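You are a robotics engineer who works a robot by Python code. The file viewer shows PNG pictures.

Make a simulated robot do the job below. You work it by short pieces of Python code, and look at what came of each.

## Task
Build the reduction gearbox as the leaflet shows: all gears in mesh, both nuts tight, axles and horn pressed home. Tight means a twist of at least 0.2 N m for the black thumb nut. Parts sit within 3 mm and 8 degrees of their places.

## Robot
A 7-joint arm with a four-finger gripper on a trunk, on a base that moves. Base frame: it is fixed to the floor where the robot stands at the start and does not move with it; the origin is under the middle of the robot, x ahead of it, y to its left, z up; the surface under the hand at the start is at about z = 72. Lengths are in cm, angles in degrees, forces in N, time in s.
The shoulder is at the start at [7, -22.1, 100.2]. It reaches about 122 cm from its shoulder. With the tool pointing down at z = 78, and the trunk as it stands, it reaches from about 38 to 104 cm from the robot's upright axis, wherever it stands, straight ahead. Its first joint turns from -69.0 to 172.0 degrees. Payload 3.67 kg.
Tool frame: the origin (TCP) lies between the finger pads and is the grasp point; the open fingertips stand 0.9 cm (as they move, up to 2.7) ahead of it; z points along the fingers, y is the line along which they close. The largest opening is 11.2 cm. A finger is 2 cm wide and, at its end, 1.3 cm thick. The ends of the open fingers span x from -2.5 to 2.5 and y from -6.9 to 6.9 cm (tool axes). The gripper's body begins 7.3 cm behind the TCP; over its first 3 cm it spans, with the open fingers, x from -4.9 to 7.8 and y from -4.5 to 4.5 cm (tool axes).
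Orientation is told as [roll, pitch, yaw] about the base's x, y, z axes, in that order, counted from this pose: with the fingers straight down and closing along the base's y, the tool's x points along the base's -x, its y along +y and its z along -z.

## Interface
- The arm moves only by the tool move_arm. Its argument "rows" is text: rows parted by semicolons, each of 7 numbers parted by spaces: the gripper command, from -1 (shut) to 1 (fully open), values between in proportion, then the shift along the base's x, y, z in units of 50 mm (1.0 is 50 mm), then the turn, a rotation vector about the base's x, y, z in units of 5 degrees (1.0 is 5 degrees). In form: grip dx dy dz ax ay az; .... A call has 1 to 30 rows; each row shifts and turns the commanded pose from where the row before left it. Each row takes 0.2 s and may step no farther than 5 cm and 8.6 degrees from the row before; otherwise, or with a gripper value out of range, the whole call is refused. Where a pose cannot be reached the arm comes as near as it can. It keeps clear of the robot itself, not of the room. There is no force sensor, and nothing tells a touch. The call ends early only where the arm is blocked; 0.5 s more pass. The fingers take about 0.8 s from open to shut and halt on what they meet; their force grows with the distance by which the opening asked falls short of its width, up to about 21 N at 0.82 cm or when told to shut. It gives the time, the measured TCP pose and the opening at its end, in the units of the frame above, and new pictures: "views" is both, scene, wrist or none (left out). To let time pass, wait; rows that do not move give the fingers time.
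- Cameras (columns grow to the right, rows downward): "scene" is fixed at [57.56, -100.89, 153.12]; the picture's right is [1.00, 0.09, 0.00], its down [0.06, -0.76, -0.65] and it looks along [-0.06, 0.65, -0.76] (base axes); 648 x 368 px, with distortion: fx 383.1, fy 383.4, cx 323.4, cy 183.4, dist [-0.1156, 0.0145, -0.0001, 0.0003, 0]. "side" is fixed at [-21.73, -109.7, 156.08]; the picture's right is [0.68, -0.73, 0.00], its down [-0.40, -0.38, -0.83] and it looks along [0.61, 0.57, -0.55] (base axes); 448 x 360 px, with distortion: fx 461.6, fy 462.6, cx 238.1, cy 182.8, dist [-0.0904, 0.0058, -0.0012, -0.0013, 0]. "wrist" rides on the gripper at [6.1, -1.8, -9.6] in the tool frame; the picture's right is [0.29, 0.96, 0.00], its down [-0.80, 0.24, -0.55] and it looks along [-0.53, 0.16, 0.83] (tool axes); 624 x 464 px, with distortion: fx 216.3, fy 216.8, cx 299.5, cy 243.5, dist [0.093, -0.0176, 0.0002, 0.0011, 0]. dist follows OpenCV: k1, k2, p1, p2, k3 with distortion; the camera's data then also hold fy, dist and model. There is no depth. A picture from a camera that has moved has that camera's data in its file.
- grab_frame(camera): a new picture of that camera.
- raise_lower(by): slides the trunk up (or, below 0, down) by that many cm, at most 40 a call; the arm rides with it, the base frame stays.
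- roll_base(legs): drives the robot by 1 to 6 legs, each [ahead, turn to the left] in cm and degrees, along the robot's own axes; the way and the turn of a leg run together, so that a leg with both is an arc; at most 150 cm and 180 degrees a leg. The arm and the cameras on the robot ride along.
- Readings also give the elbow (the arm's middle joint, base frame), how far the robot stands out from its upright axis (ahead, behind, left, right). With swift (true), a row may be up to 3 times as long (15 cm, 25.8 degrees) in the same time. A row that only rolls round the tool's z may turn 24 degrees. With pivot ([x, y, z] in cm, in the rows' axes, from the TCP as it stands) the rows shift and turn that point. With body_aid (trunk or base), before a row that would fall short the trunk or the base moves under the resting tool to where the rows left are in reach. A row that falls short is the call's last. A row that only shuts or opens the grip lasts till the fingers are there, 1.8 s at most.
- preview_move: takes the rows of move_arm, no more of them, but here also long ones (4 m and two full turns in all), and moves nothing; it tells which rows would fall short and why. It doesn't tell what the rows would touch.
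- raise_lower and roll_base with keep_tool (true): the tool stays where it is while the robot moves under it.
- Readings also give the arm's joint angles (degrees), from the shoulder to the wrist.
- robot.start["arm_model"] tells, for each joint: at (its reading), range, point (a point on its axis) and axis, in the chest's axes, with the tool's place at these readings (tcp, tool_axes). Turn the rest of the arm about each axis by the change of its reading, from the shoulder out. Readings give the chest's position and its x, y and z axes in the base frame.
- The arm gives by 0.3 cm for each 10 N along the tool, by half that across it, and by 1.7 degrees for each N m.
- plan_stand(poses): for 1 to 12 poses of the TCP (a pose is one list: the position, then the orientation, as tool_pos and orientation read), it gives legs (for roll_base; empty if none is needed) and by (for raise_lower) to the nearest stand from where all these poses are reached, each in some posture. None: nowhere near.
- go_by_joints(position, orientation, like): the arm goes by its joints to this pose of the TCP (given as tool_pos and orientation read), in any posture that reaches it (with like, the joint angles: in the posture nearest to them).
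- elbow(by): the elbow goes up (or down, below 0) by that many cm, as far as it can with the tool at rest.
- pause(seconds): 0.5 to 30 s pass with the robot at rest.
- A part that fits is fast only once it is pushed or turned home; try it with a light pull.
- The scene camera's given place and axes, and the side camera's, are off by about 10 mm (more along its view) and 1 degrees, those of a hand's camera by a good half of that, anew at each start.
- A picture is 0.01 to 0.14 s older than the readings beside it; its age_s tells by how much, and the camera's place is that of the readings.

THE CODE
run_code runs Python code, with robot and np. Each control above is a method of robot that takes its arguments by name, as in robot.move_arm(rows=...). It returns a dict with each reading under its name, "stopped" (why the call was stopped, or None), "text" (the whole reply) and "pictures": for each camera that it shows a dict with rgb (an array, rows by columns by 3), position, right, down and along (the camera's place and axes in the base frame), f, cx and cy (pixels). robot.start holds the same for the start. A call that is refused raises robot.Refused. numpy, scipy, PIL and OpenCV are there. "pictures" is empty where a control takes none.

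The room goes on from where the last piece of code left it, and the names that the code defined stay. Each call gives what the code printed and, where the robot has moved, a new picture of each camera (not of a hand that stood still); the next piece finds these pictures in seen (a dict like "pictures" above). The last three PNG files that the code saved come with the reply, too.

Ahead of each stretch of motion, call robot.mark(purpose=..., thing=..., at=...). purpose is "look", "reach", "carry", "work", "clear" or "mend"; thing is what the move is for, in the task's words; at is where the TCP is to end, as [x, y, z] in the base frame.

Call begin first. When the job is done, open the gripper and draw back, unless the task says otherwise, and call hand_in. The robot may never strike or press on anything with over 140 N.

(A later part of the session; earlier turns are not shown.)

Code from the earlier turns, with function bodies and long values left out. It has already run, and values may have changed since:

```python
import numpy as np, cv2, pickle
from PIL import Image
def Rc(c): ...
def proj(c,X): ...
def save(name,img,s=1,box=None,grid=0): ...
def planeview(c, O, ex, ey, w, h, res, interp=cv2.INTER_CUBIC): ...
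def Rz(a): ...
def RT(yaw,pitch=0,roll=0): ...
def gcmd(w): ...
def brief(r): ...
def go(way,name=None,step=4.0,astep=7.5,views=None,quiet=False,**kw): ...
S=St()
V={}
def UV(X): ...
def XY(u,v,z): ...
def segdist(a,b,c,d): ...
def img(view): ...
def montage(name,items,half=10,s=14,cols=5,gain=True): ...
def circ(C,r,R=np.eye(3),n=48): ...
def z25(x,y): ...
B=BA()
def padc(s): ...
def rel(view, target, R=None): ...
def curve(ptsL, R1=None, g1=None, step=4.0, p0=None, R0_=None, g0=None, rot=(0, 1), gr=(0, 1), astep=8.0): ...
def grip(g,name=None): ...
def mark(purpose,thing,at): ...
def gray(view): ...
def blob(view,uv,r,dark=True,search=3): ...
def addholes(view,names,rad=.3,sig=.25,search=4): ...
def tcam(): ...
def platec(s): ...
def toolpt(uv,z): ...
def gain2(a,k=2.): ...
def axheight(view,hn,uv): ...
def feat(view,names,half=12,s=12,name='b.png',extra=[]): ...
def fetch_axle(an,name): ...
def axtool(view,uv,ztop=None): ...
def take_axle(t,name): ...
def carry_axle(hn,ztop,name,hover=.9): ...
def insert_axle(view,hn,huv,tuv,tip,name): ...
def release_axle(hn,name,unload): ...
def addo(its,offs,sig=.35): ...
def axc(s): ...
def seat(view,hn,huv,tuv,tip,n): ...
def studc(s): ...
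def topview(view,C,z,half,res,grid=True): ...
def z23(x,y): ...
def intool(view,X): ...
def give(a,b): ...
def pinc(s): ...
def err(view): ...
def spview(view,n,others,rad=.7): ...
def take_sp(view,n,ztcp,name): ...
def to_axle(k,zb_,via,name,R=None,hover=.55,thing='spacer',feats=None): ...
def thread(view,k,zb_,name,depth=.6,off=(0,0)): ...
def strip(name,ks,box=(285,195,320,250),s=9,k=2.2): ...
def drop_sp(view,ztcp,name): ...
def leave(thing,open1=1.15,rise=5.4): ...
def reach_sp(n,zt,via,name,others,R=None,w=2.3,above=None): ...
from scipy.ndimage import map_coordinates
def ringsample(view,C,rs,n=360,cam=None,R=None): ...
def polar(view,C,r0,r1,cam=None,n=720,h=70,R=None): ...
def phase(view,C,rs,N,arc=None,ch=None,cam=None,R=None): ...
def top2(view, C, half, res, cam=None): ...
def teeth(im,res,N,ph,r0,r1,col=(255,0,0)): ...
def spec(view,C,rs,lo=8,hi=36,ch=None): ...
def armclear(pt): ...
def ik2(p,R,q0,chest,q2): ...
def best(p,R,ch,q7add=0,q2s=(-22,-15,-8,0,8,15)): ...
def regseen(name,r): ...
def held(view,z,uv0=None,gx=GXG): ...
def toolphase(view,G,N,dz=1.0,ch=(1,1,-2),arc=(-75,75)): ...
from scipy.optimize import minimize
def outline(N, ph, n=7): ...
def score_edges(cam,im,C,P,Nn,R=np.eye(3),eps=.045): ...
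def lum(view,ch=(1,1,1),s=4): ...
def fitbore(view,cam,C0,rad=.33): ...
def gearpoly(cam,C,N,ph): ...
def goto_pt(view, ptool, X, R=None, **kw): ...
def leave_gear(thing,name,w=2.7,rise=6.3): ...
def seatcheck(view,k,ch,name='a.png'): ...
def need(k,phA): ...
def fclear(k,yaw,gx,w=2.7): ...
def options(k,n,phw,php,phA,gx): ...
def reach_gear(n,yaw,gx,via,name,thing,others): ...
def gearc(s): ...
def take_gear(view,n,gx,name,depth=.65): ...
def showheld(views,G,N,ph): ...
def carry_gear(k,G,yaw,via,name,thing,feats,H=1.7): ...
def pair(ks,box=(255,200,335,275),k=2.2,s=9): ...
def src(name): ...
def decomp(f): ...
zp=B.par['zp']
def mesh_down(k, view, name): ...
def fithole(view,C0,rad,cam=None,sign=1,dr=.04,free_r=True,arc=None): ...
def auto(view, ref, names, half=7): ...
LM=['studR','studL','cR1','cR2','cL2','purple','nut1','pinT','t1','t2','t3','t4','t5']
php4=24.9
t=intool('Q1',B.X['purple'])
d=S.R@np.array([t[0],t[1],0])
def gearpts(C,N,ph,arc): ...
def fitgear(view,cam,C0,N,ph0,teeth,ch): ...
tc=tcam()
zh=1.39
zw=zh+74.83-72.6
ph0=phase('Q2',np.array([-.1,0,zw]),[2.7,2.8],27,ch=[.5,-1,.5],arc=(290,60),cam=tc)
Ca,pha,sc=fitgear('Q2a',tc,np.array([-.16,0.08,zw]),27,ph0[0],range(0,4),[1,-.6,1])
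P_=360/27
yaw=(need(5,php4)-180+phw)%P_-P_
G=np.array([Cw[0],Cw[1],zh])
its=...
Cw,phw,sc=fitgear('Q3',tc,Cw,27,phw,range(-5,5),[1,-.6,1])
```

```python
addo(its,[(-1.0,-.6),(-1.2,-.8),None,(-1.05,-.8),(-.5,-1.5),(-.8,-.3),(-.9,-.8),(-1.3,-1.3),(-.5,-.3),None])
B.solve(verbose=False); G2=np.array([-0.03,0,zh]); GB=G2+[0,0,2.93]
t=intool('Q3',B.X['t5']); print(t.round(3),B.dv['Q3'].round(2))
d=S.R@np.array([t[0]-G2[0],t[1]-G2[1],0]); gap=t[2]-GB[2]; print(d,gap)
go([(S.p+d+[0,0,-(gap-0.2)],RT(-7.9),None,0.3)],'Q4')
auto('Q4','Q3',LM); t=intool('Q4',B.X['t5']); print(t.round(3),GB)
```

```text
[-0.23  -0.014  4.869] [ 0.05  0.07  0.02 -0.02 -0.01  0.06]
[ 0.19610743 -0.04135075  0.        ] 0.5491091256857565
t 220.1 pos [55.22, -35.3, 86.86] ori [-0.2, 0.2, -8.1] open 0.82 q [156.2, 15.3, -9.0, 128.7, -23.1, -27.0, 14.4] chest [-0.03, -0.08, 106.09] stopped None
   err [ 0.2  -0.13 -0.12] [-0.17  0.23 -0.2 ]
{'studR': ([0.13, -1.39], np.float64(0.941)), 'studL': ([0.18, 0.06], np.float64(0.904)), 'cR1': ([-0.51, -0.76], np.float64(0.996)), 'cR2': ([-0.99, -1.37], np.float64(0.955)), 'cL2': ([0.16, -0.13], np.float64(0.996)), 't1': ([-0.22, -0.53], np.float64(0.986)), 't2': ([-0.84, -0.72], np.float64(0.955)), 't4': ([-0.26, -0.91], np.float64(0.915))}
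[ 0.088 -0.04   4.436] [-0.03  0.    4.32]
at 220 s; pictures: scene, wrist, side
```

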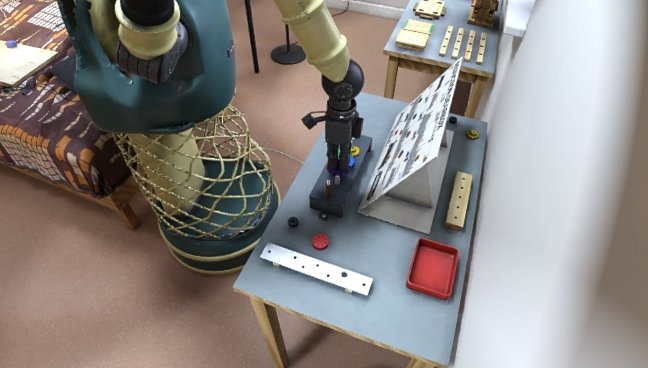

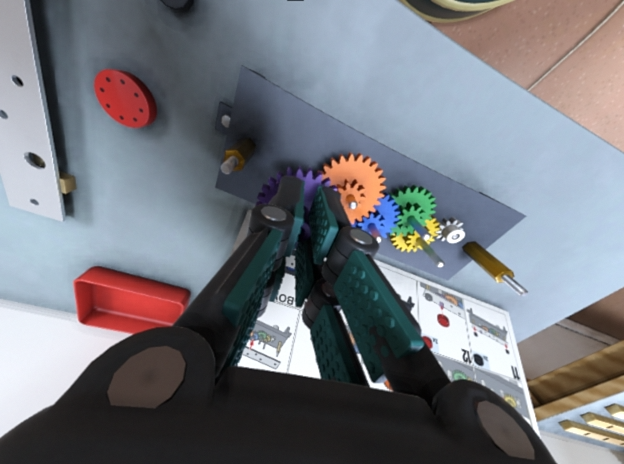

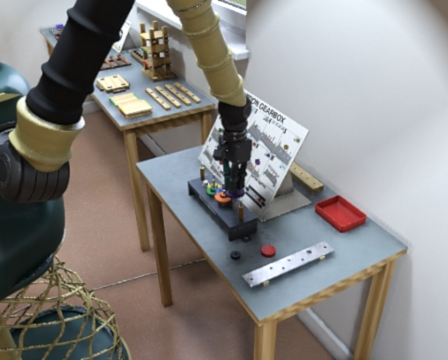

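```python
d=S.R@np.array([t[0]-G2[0],t[1]-G2[1],0]); gap=t[2]-GB[2]; print(d,gap)
go([(S.p+d,None,None,0.3)],'Q5')
auto('Q5','Q4',LM); t=intool('Q5',B.X['t5']); print(t.round(3),GB)
d=S.R@np.array([t[0]-G2[0],t[1]-G2[1],0]); gap=t[2]-GB[2]; print(d,gap)
if np.linalg.norm(d)<0.08:
    go([(S.p+d,None,None,0.2),(S.p+d+[0,0,-(gap+0.33)],None,None,0.15)],'Q6')
    auto('Q6','Q5',LM); t=intool('Q6',B.X['t5']); print(t.round(3),GB,give('Q6','Q5'))
```

```text
[-0.12197164 -0.02319529  0.        ] 0.11600951707137241
t 220.3 pos [55.21, -35.31, 86.86] ori [-0.2, 0.2, -8.1] open 0.82 q [156.2, 15.3, -9.0, 128.7, -23.1, -27.0, 14.4] chest [-0.04, -0.09, 106.09] stopped None
   err [ 0.31 -0.12 -0.12] [-0.17  0.23 -0.2 ]
{'studR': ([0.3, -1.25], np.float64(0.981)), 'studL': ([0.08, 0.1], np.float64(0.985)), 'cR1': ([-0.47, -0.65], np.float64(0.998)), 'cR2': ([-0.64, -0.79], np.float64(0.973)), 'cL2': ([0.1, -0.09], np.float64(0.997)), 't1': ([-0.18, -0.38], np.float64(0.992)), 't2': ([-0.73, -0.62], np.float64(0.99)), 't4': ([-0.24, -0.78], np.float64(0.991))}
[ 0.069 -0.025  4.448] [-0.03  0.    4.32]
[-0.10162568 -0.01101266  0.        ] 0.1284287265241657
at 220 s; pictures: scene, wrist, side
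```

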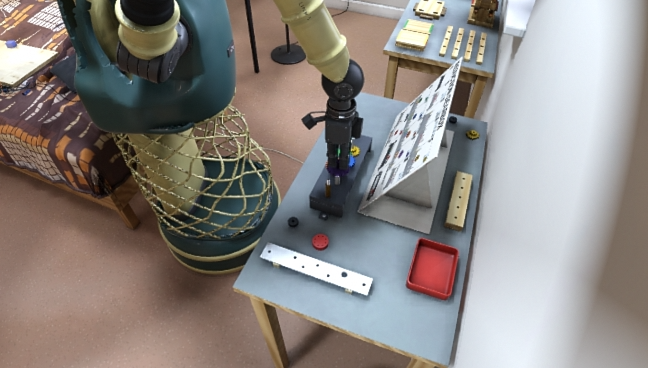

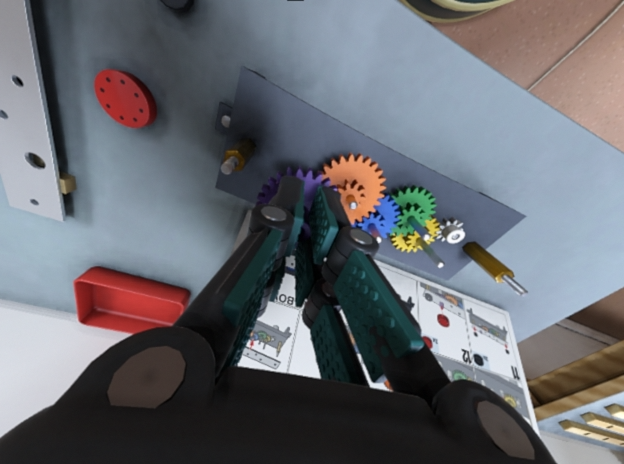

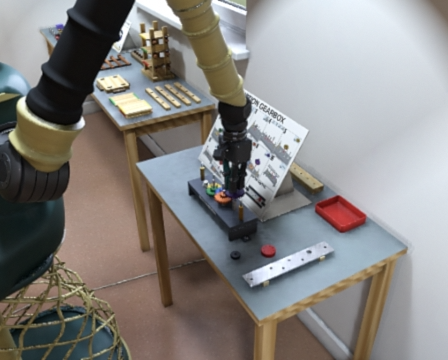

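```python
r=robot.pause(seconds=0.6); brief(r); regseen('Q5b',r)
auto('Q5b','Q4',LM); t=intool('Q5b',B.X['t5']); print(t.round(3),GB)
```

```text
t 220.9 pos [55.21, -35.3, 86.86] ori [-0.2, 0.2, -8.1] open 0.82 q [156.2, 15.3, -9.0, 128.7, -23.1, -27.0, 14.4] chest [-0.03, -0.09, 106.09] stopped None
{'studR': ([0.05, -1.24], np.float64(0.982)), 'studL': ([0.14, 0.03], np.float64(0.99)), 'cR1': ([-0.45, -0.64], np.float64(0.998)), 'cR2': ([-0.7, -0.77], np.float64(0.956)), 'cL2': ([0.15, -0.13], np.float64(0.998)), 't1': ([-0.13, -0.44], np.float64(0.989)), 't2': ([-0.64, -0.58], np.float64(0.99)), 't4': ([-0.17, -0.82], np.float64(0.992))}
[ 0.073 -0.029  4.448] [-0.03  0.    4.32]
at 221 s; pictures: scene, wrist, side
```

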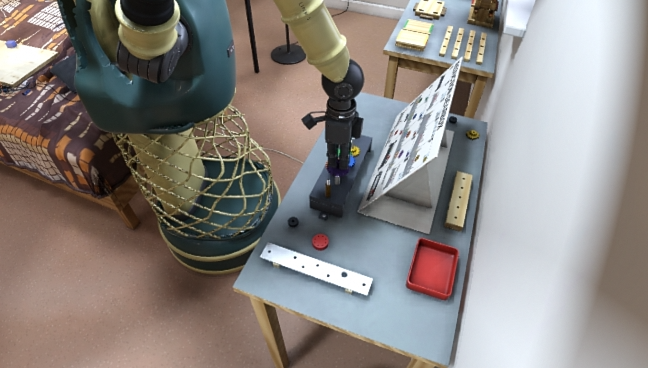

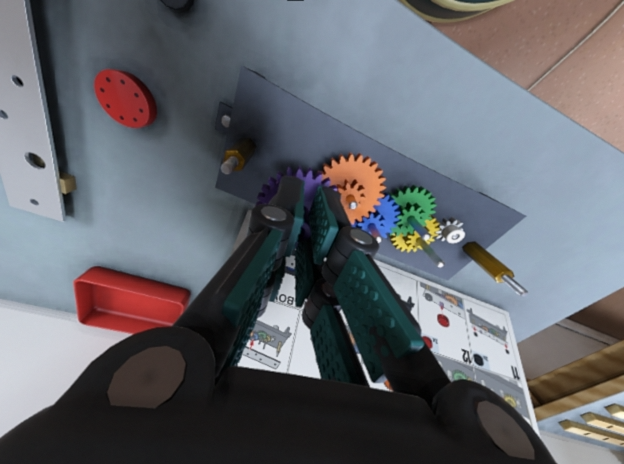

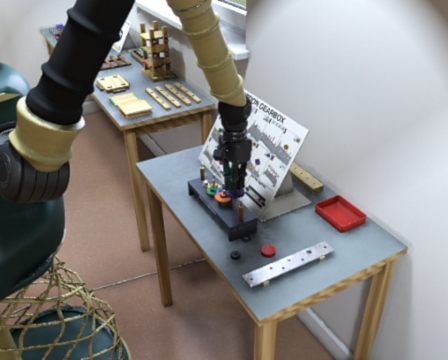

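```python
d=S.R@np.array([t[0]-G2[0],t[1]-G2[1],0]); gap=t[2]-GB[2]; print(d,gap)
go([(S.p+d,None,None,0.3),(None,None,None)],'Q6')
auto('Q6','Q5b',LM); t=intool('Q6',B.X['t5']); print(t.round(3),GB)
d=S.R@np.array([t[0]-G2[0],t[1]-G2[1],0]); gap=t[2]-GB[2]; print(d,gap)
if np.linalg.norm(d)<0.06:
    go([(S.p+d,None,None,0.2),(S.p+d+[0,0,-(gap+0.33)],None,None,0.15)],'Q7')
    auto('Q7','Q6',LM); t=intool('Q7',B.X['t5']); print(t.round(3),GB,give('Q7','Q6'))
```

```text
[-0.10578268 -0.01507384  0.        ] 0.127948003639883
t 221.4 pos [55.18, -35.35, 86.94] ori [-0.2, 0.1, -8.1] open 0.82 q [156.4, 15.3, -9.1, 128.8, -23.2, -27.1, 14.3] chest [-0.05, -0.09, 106.09] stopped None
   err [ 0.39 -0.14 -0.04] [-0.18  0.13 -0.2 ]
{'studR': ([-0.21, -0.75], np.float64(0.937)), 'studL': ([-0.45, -0.18], np.float64(0.984)), 'cR1': ([-0.63, -0.42], np.float64(0.997)), 'cR2': ([-1.66, -0.51], np.float64(0.944)), 'cL2': ([-0.45, -0.24], np.float64(0.995)), 't1': ([-0.62, -0.49], np.float64(0.984)), 't2': ([-1.01, -0.59], np.float64(0.992)), 't4': ([-0.59, -0.62], np.float64(0.986))}
[-0.025  0.033  4.531] [-0.03  0.    4.32]
[-0.00049     0.03363821  0.        ] 0.21122687177306698
t 222.7 pos [55.13, -35.37, 86.43] ori [-0.1, 0.1, -8.1] open 0.82 q [155.8, 15.2, -9.2, 129.0, -23.3, -26.1, 14.4] chest [0.17, -0.05, 106.03] stopped None
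   err [ 0.34 -0.2  -0.01] [-0.09  0.11 -0.2 ]
{'studR': ([0.6, 1.86], np.float64(0.944)), 'studL': ([-0.12, 1.63], np.float64(0.977)), 'cR1': ([-0.11, 1.15], np.float64(0.991)), 'cR2': ([-0.49, 2.27], np.float64(0.972)), 'cL2': ([-0.35, 1.39], np.float64(0.996)), 't1': ([-0.13, 1.41], np.float64(0.994)), 't2': ([-0.76, 0.93], np.float64(0.943)), 't4': ([-0.2, 1.32], np.float64(0.98))}
[-0.066  0.006  3.923] [-0.03  0.    4.32] [-0.04 -0.   -0.07]
at 223 s; pictures: scene, wrist, side
```

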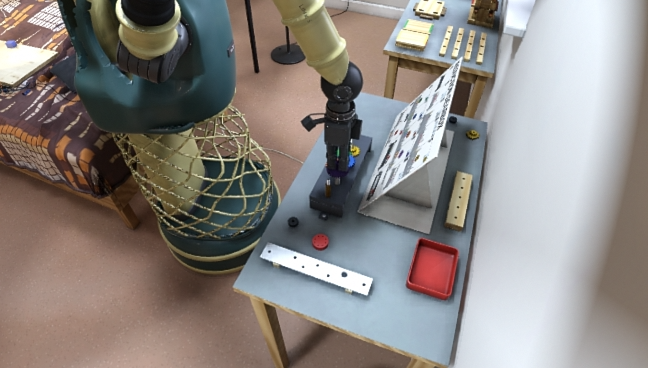

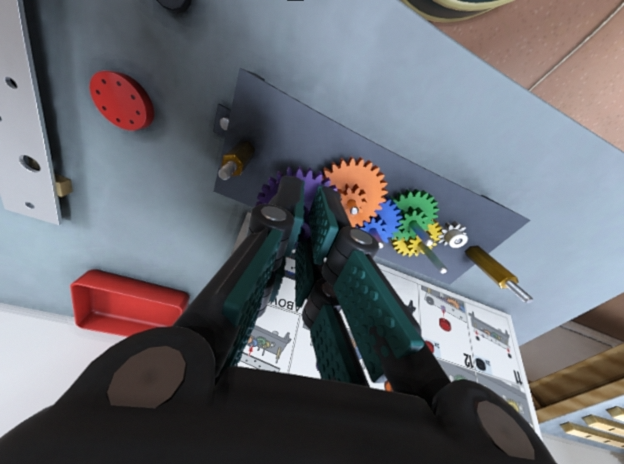

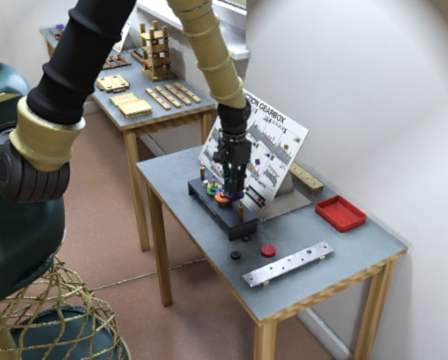

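```python
mesh_down(5,'Q7','Q8')
strip('a.png',['Q7','Q8a','Q8'],box=(285,150,385,240),s=4.6)
```

```text
give [ 0.03 -0.06 -0.03] [-0.02  0.05  2.76]
t 224.6 pos [54.94, -35.27, 84.82] ori [-0.1, 0.2, -8.1] open 0.82 q [153.9, 15.2, -9.2, 128.9, -23.4, -24.4, 14.5] chest [0.13, -0.05, 106.03] stopped None
   err [ 0.15 -0.1  -0.07] [-0.07  0.21 -0.2 ]
give [-0.   -0.01  0.01] bottom 3.37 seat 3.28
at 225 s; pictures: scene, wrist, side, a.png
```

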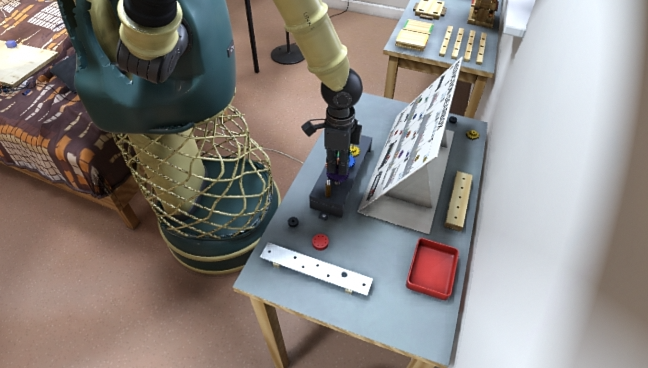

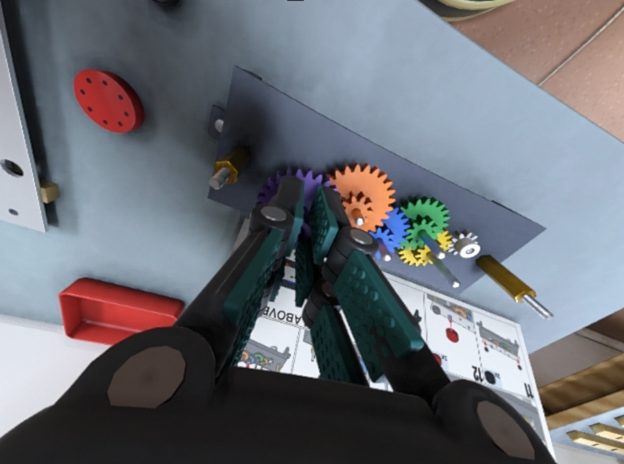

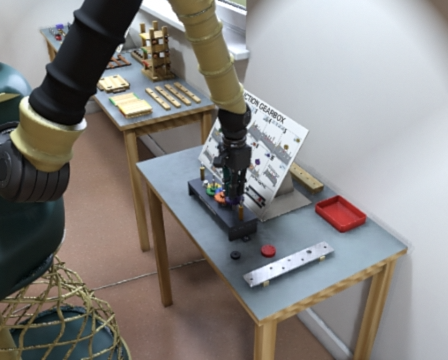

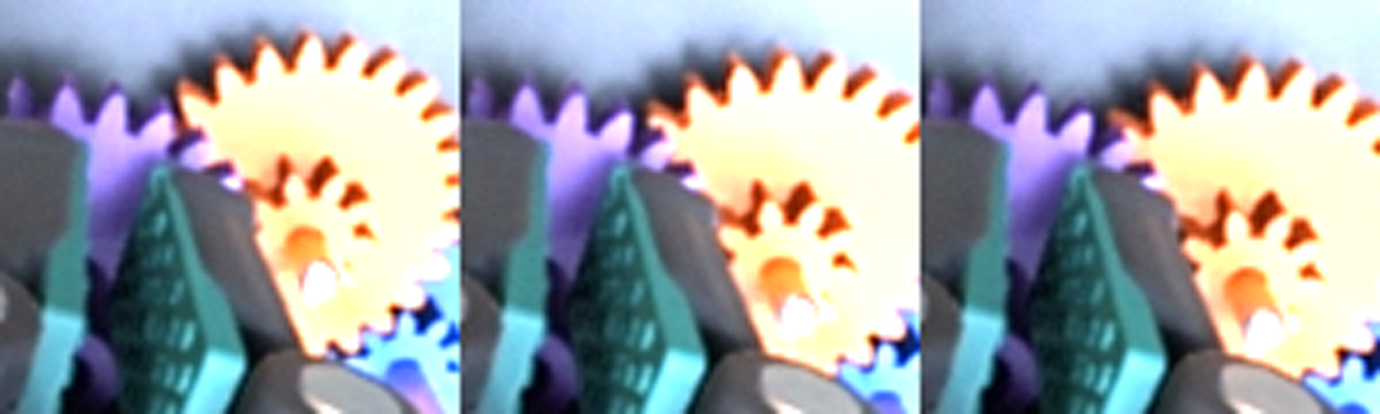

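```python
leave_gear('purple gear','Q9',w=1.9,rise=4.6)
auto('Q9','Q3',LM)
seatcheck('Q9',5,[.5,-1,.5])
its=feat('Q9',['t1','t2','t3','t4','studR','studL','plate_big','plate_end','plate_end2','horn'])
```

```text
t 226.6 pos [55.2, -35.35, 89.52] ori [-0.1, 0.1, -8.1] open 3.17 q [159.2, 15.2, -9.1, 128.6, -22.2, -29.9, 13.5] chest [0.02, -0.12, 105.91] stopped None
   err [ 0.41 -0.18  0.03] [-0.09  0.11 -0.2 ]
{'studR': ([-0.09, 0.96], np.float64(0.784)), 'studL': ([-1.84, 1.04], np.float64(0.909)), 'cR1': ([-0.83, 0.81], np.float64(0.993)), 'cR2': ([-1.63, 1.32], np.float64(0.935)), 'cL2': ([-1.41, 1.07], np.float64(0.998)), 't1': ([-1.67, 0.81], np.float64(0.979)), 't2': ([-1.29, 1.04], np.float64(0.827)), 't4': ([2.69, -5.32], np.float64(0.445))}
wheel [2.53 3.96] pinion [8.38 0.69] pinion from wheel 7.86
at 227 s; pictures: scene, wrist, side, a.png, b.png
```

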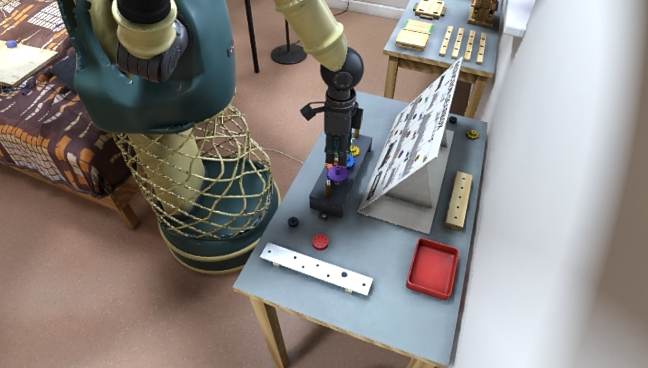

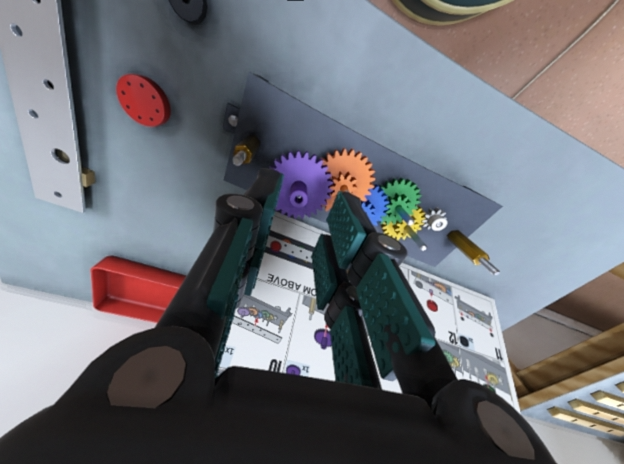

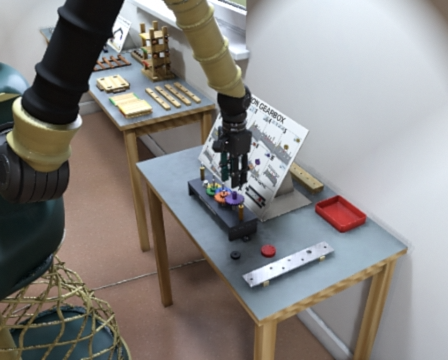

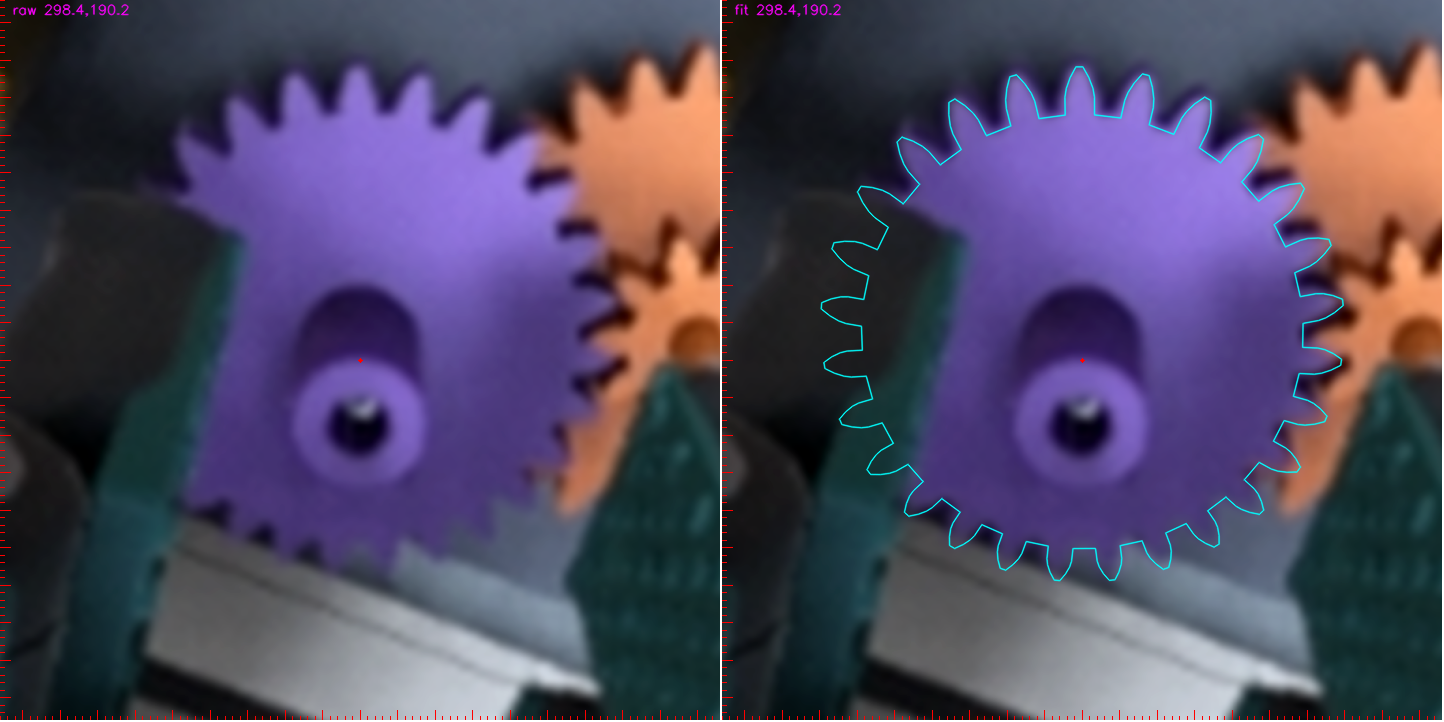

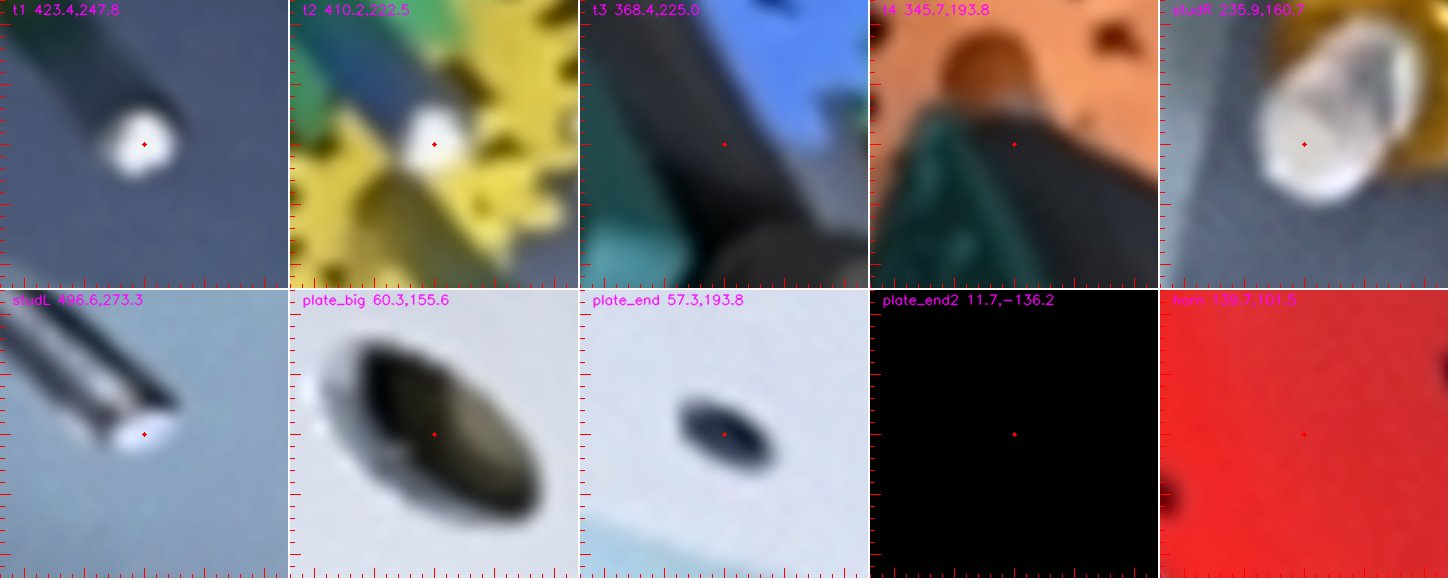

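```python
addo(its,[(0,0),(0,-.3),None,None,(.6,.4),(-.1,-.3),(-.1,-.1),(.2,.1),None,None]); 
C,rr,sc=fitbore('Q9',B.cam('Q9'),np.array([*B.X['t5'][:2],zp+6.21])); print(C,rr,sc,B.X['t5'])
B.solve(verbose=False)
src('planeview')
def tabview(view,u0,u1,v0,v1,z,res):
    c=B.cam(view); c['rgb']=img(view)
    im=planeview(c,XY(u0,v1,z),XY(1,0,0),XY(0,-1,0),u1-u0,v1-v0,res)
    im=np.ascontiguousarray(np.clip(im,0,255).astype(np.uint8))
    k=im.shape[1]/(u1-u0)
    for u in range(int(np.ceil(u0)),int(u1)+1):
        x=int((u-u0)*k); cv2.line(im,(x,0),(x,8),(255,0,0),1)
        if u%2==0: cv2.putText(im,str(u),(x-8,20),0,.35,(255,0,0),1)
    for v in range(int(np.ceil(v0)),int(v1)+1):
        y=int((v1-v)*k); cv2.line(im,(0,y),(8,y),(255,0,0),1); cv2.putText(im,str(v),(10,y+4),0,.35,(255,0,0),1)
    return im
vis=[]
for v in V:
    if 'wrist' not in V[v]['pics'] or v=='tool': continue
    try:
        c=B.cam(v)
    except Exception as e: continue
    X=np.array([B.X['plate_end2'],B.X['plate_end']]); Y=(X-c['position'])@Rc(c).T
    uv=proj(c,X)
    ok=[(Y[i,2]>0 and np.hypot(*Y[i,:2])/Y[i,2]<1.7 and 0<uv[i,0]<624 and 0<uv[i,1]<464) for i in range(2)]
    if any(ok): vis.append((v,ok,np.linalg.norm(Y,axis=1).round(0).tolist()))
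print(vis)
```

```text
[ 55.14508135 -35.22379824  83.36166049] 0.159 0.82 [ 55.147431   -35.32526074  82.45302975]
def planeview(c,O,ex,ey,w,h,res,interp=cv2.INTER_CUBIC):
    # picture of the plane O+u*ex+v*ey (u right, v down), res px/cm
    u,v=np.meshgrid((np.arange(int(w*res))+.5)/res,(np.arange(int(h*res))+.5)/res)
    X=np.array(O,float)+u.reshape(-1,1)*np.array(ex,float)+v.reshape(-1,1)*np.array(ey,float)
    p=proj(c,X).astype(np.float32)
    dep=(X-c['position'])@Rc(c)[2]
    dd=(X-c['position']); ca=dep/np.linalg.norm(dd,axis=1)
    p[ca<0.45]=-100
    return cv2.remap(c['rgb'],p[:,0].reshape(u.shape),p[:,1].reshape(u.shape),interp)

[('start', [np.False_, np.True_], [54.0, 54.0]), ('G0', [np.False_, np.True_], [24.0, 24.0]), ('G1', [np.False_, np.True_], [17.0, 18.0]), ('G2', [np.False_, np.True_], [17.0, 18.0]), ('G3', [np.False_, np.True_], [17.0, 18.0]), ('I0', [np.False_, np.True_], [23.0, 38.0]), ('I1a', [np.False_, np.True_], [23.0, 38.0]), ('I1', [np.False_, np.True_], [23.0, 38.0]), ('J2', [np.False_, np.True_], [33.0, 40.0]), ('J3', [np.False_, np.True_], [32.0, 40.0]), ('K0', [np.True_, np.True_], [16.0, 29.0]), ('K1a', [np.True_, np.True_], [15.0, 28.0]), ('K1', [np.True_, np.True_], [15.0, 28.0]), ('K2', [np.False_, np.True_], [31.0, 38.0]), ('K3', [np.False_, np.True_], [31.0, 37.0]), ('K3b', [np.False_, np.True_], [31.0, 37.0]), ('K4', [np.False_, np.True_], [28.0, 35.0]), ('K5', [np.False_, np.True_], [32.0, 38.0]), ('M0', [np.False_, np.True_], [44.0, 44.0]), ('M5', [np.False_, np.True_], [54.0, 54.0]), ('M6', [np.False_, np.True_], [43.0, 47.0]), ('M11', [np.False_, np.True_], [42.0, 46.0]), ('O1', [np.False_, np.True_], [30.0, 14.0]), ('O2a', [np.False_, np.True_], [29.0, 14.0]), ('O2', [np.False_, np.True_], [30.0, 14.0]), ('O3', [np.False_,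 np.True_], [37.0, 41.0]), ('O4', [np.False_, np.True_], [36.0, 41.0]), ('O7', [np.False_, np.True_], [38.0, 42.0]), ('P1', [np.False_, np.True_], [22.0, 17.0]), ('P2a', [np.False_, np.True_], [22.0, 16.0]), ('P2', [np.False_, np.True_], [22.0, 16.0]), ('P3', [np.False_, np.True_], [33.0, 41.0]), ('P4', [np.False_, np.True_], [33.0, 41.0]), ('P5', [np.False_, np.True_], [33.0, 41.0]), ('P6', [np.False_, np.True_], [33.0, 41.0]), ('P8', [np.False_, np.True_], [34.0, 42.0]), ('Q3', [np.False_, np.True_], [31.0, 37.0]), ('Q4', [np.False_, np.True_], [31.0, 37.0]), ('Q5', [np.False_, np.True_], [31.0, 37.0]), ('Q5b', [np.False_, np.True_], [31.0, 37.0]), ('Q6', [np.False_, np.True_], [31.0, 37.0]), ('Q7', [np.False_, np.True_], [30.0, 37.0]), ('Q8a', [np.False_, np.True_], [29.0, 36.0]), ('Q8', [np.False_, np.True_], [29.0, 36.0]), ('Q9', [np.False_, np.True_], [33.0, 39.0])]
at 227 s; pictures: none, as the robot has not moved
```

```python
ims=[tabview(v,50,82,-46,-38,73.74,44) for v in ['K0','G1','P1','O1']]
Image.fromarray(np.vstack(ims)).save('a.png')
ims=[tabview(v,50,82,-46,-38,73.74,44) for v in ['Q9','K1','G0','I0']]
Image.fromarray(np.vstack(ims)).save('b.png')
save('c.png',img('K0'),s=2)
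```

```text
at 227 s; pictures: a.png, b.png, c.png
```

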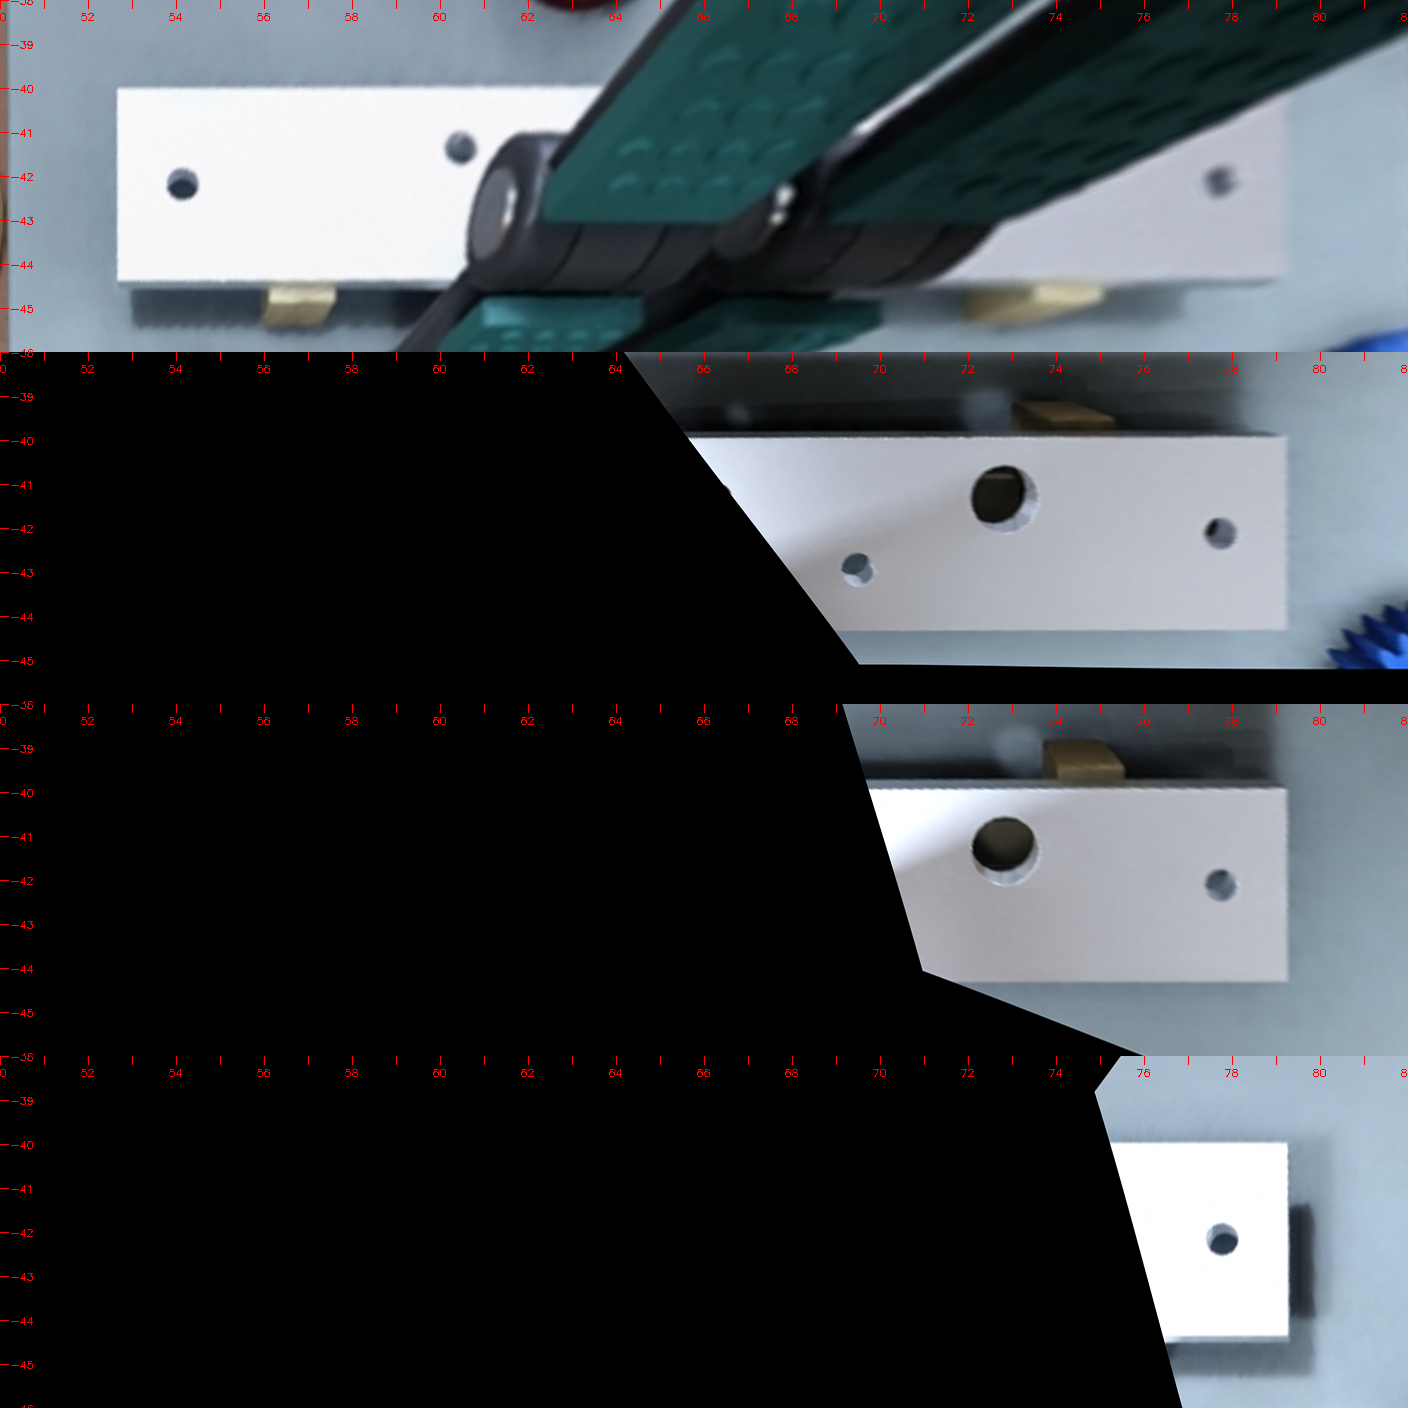

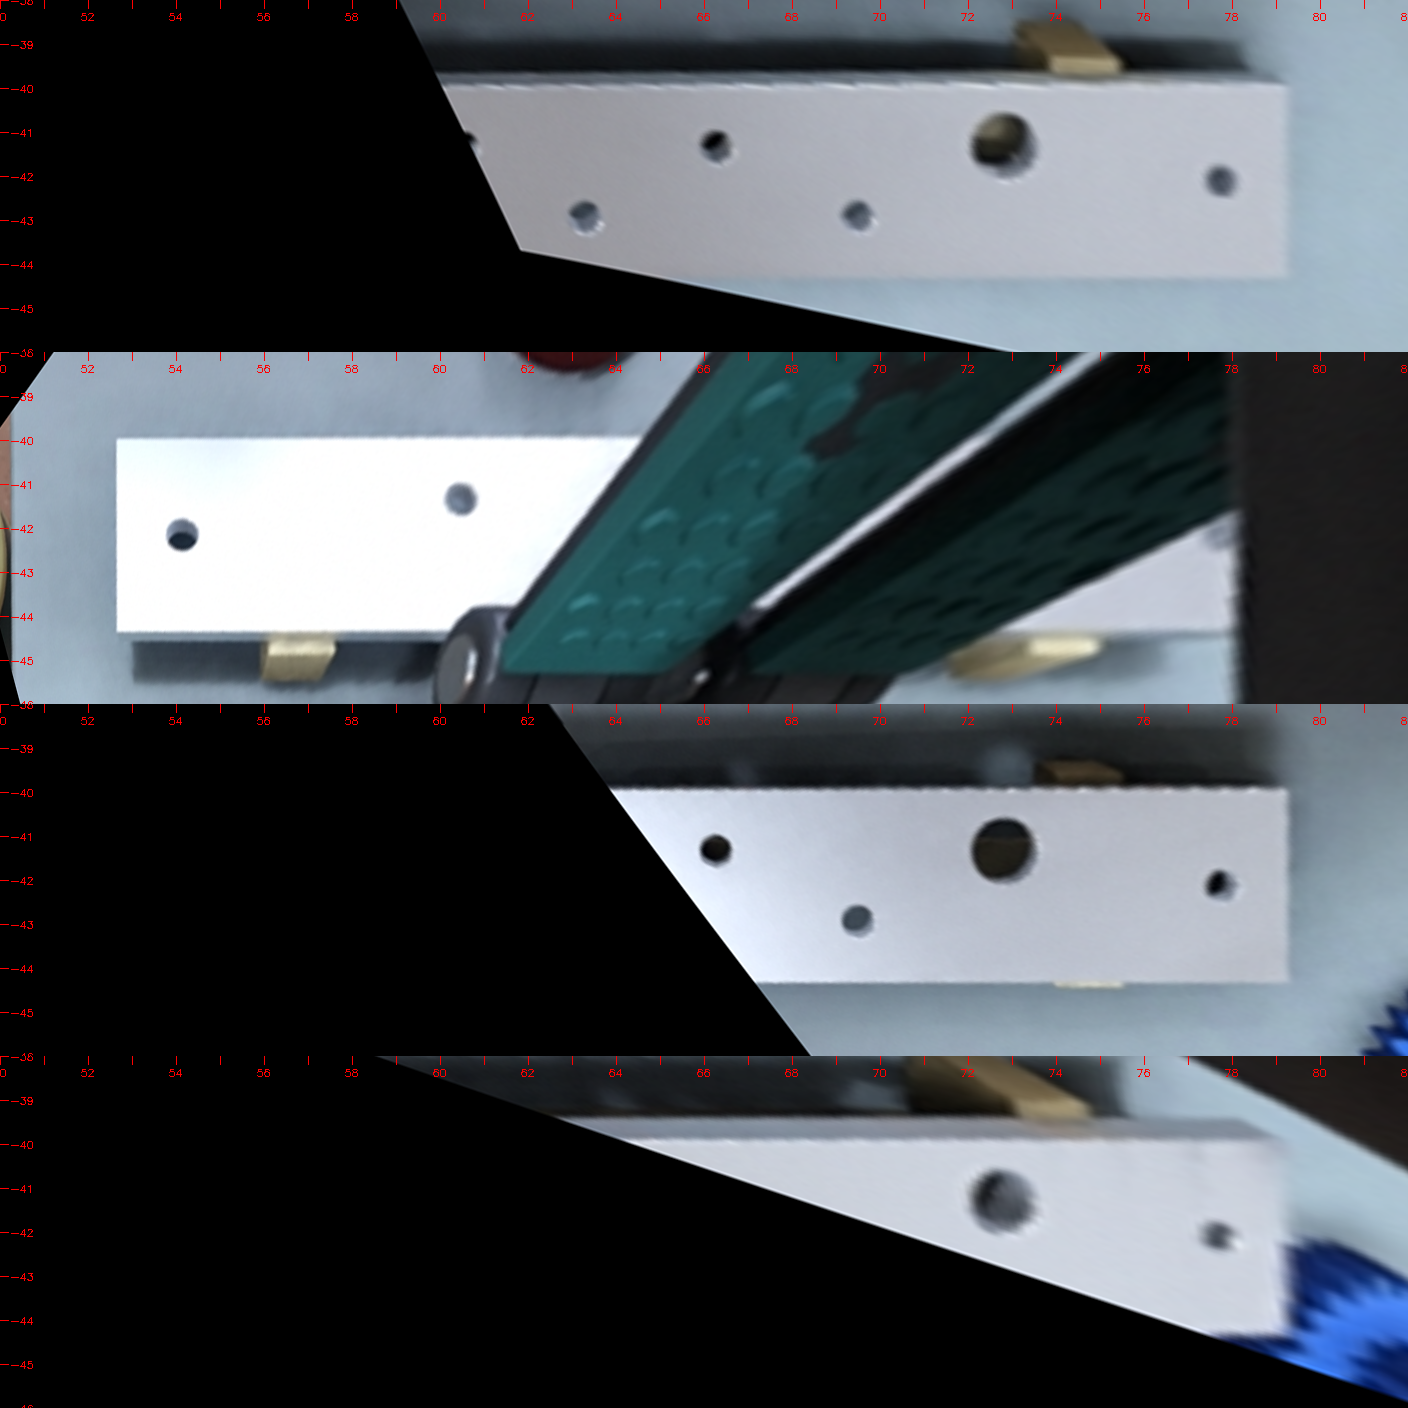

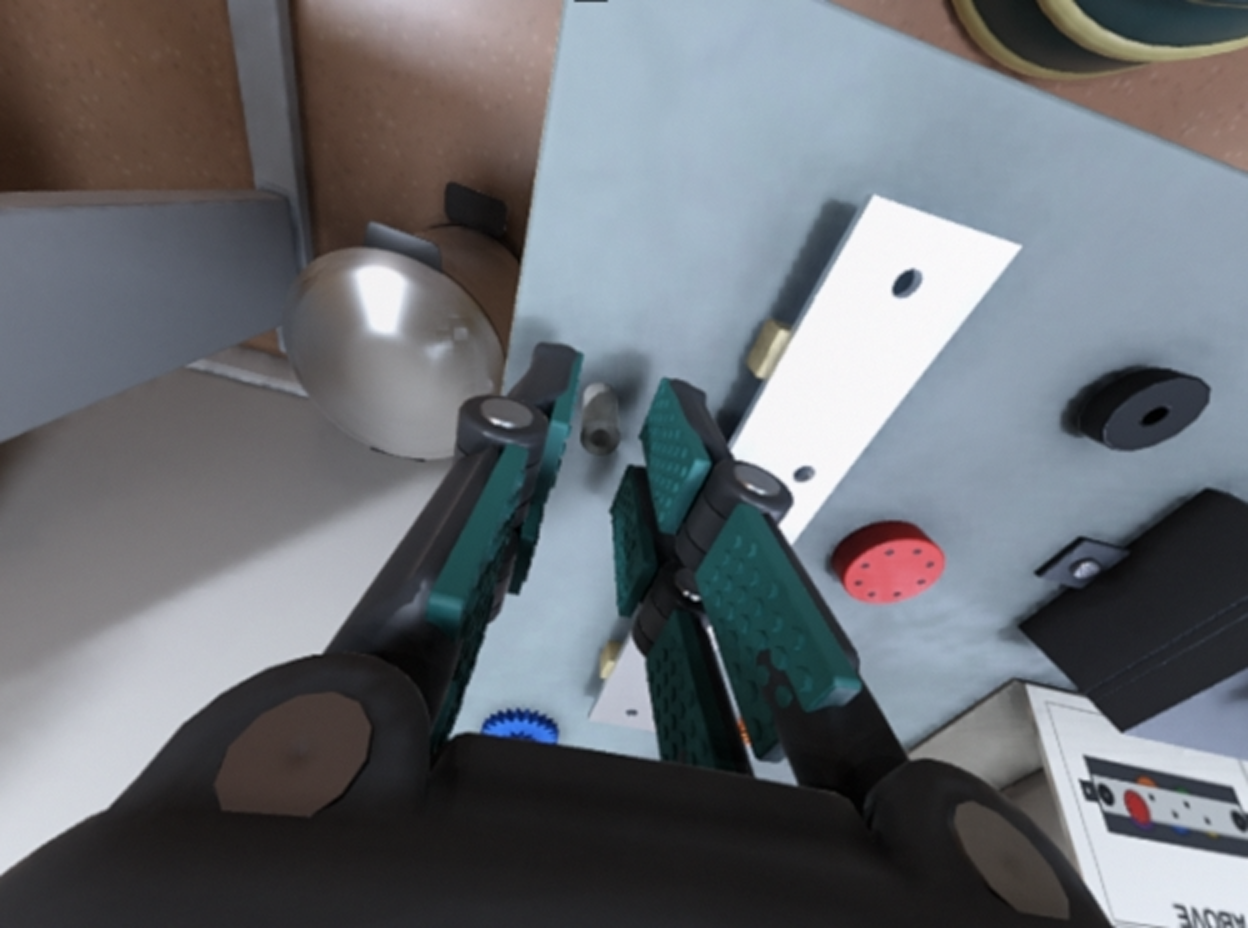

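```python
PH={'plate_end2':(54.15,-42.15,.35),'ph1':(60.47,-41.33,.35),'ph2':(63.3,-42.93,.35),'ph3':(66.27,-41.3,.35),'ph4':(69.5,-42.9,.35),'plate_big':(72.85,-41.3,.76),'plate_end':(77.75,-42.1,.35)}
seenin={'K0':['plate_end2','ph1'],'K1':['plate_end2','ph1'],'K1a':['plate_end2','ph1'],'G0':['ph3','ph4','plate_big','plate_end'],'G1':['ph4','plate_big','plate_end'],'Q9':['ph2','ph3','ph4','plate_big','plate_end'],'P1':['plate_big'],'P2':['plate_big'],'Q3':['ph3','ph4','plate_big','plate_end']}
items=[]
for v,ns in seenin.items():
    for n in ns:
        u_,v_,r_=PH[n]; C,rr,sc=fithole(v,XY(u_,v_,73.74),r_,free_r=False); c=B.cam(v)
        items.append((n[-6:]+' '+v,v,proj(c,C)[0],[proj(c,circ(C,r_))],n)); print(v,n,UV(C).round(2),sc)
montage('a.png',[i[:4] for i in items],half=20,s=5,cols=7)
```

```text
K0 plate_end2 [ 54.15 -42.18  73.74] 0.77
K0 ph1 [ 60.47 -41.36  73.74] 0.6
K1 plate_end2 [ 54.14 -42.15  73.74] 0.81
K1 ph1 [ 60.47 -41.35  73.74] 0.59
K1a plate_end2 [ 54.17 -42.29  73.74] 0.82
K1a ph1 [ 60.46 -41.49  73.74] 0.59
G0 ph3 [ 66.27 -41.33  73.74] 0.85
G0 ph4 [ 69.5  -42.94  73.74] 0.65
G0 plate_big [ 72.83 -41.35  73.74] 0.68
G0 plate_end [ 77.78 -42.15  73.74] 0.52
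G1 ph4 [ 69.5  -42.92  73.74] 0.51
G1 plate_big [ 72.83 -41.34  73.74] 0.61
G1 plate_end [ 77.75 -42.13  73.74] 0.64
Q9 ph2 [ 63.29 -42.92  73.74] 0.44
Q9 ph3 [ 66.28 -41.34  73.74] 0.58
Q9 ph4 [ 69.49 -42.91  73.74] 0.4
Q9 plate_big [ 72.83 -41.33  73.74] 0.42
Q9 plate_end [ 77.76 -42.13  73.74] 0.39
P1 plate_big [ 72.84 -41.32  73.74] 0.63
P2 plate_big [ 72.85 -41.32  73.74] 0.61
Q3 ph3 [ 66.32 -41.37  73.74] 0.62
Q3 ph4 [ 69.55 -42.96  73.74] 0.42
Q3 plate_big [ 72.89 -41.37  73.74] 0.44
Q3 plate_end [ 77.8  -42.15  73.74] 0.38
at 227 s; pictures: a.png
```

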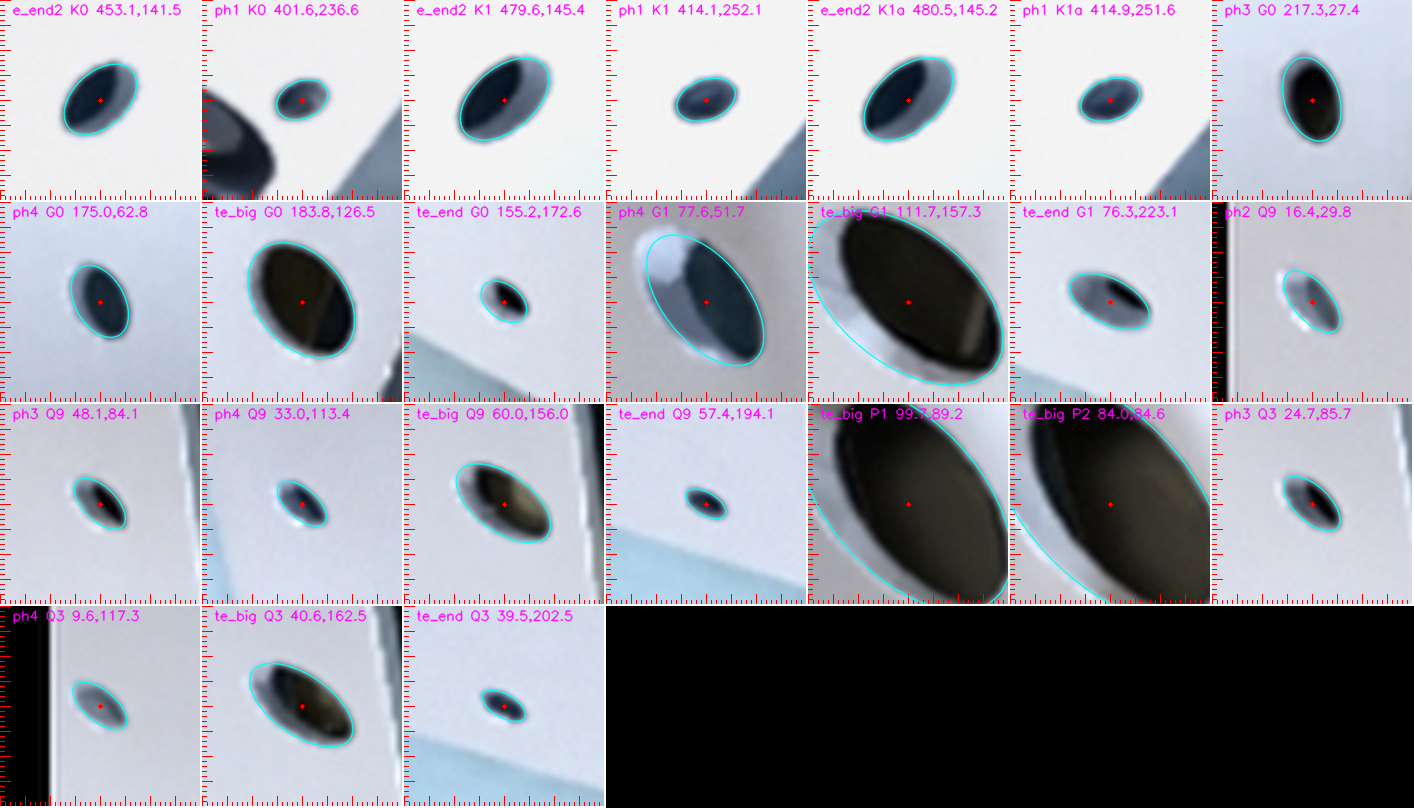

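```python
B.obs=[o for o in B.obs if not(o[0] in('plate_big','plate_end2') and o[1] not in('scene','side'))]
for it in items:
    n=it[4]
    if n not in B.X: B.X[n]=XY(PH[n][0],PH[n][1],73.74)
    if it[1]=='G1' and n=='ph4': continue
    B.add(n,it[1],it[2],.35)
B.par['zpl']=73.74
B.extra.append(lambda s:[(s.X[n][2]-s.par['zpl'])/.01 for n in PH])
B.solve(verbose=False); print(B.par)
GBX=['studL','t1','t2','t3','t4','t5','studR']
A=np.array([B.X[n][:2] for n in PH]); Bx=np.array([B.X[n][:2] for n in GBX])
def rigid2(A,Bx,w=None):
    w=np.ones(len(A)) if w is None else np.array(w,float)
    a0=(A*w[:,None]).sum(0)/w.sum(); b0=(Bx*w[:,None]).sum(0)/w.sum(); a=A-a0; b=Bx-b0
    th=np.arctan2((w*(a[:,0]*b[:,1]-a[:,1]*b[:,0])).sum(),(w*(a*b).sum(1)).sum()); M=Rz(np.degrees(th))[:2,:2]
    return np.degrees(th),M,b0-M@a0
th,M,tt=rigid2(A,Bx); print(th); 
for n,m,e in zip(PH,GBX,A@M.T+tt-Bx): print(n,UV(B.X[n]).round(3),B.sd[n].round(3),m,UV(B.X[m]).round(3),B.sd[m].round(3),UV([*e,0]).round(3))
```

```text
{'lu': np.float64(69.50204027075905), 'lyaw': np.float64(-16.083833571611528), 'ltilt': np.float64(29.938206853260656), 'pa': np.float64(2.508808847186543), 'pb': np.float64(0.4950119196536766), 'pd': np.float64(0.025151127407423025), 'pz0': np.float64(0.8918701321345806), 'pz1': np.float64(2.2834836523334126), 'pz2': np.float64(2.65405793767127), 'zp': np.float64(77.12527940560847), 'zg': np.float64(73.54576139763056), 'zpl': np.float64(73.7223160433141)}
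-89.76603527433701
plate_end2 [ 54.155 -42.186  73.723] [0.034 0.039 0.066] studL [61.823 -0.095 83.541] [0.017 0.02  0.062] [0.001 0.015 0.   ]
ph1 [ 60.48  -41.378  73.722] [0.043 0.038 0.066] t1 [62.673 -6.415 82.383] [0.018 0.018 0.065] [-0.014  0.013  0.   ]
ph2 [ 63.292 -42.944  73.722] [0.033 0.042 0.066] t2 [61.097 -9.218 82.392] [0.014 0.012 0.063] [ 0.006 -0.002  0.   ]
ph3 [ 66.28  -41.347  73.724] [0.024 0.026 0.066] t3 [ 62.701 -12.206  82.431] [0.014 0.012 0.063] [0.012 0.003 0.   ]
ph4 [ 69.508 -42.943  73.722] [0.026 0.028 0.066] t4 [ 61.122 -15.435  82.433] [0.013 0.011 0.062] [ 0.008 -0.002  0.   ]
plate_big [ 72.848 -41.354  73.72 ] [0.022 0.022 0.066] t5 [ 62.748 -18.756  82.449] [0.013 0.012 0.062] [-0.015 -0.013  0.   ]
plate_end [ 77.767 -42.153  73.723] [0.023 0.022 0.065] studR [ 61.952 -23.677  83.536] [0.014 0.013 0.062] [ 0.002 -0.015  0.   ]
at 227 s; pictures: none, as the robot has not moved
```

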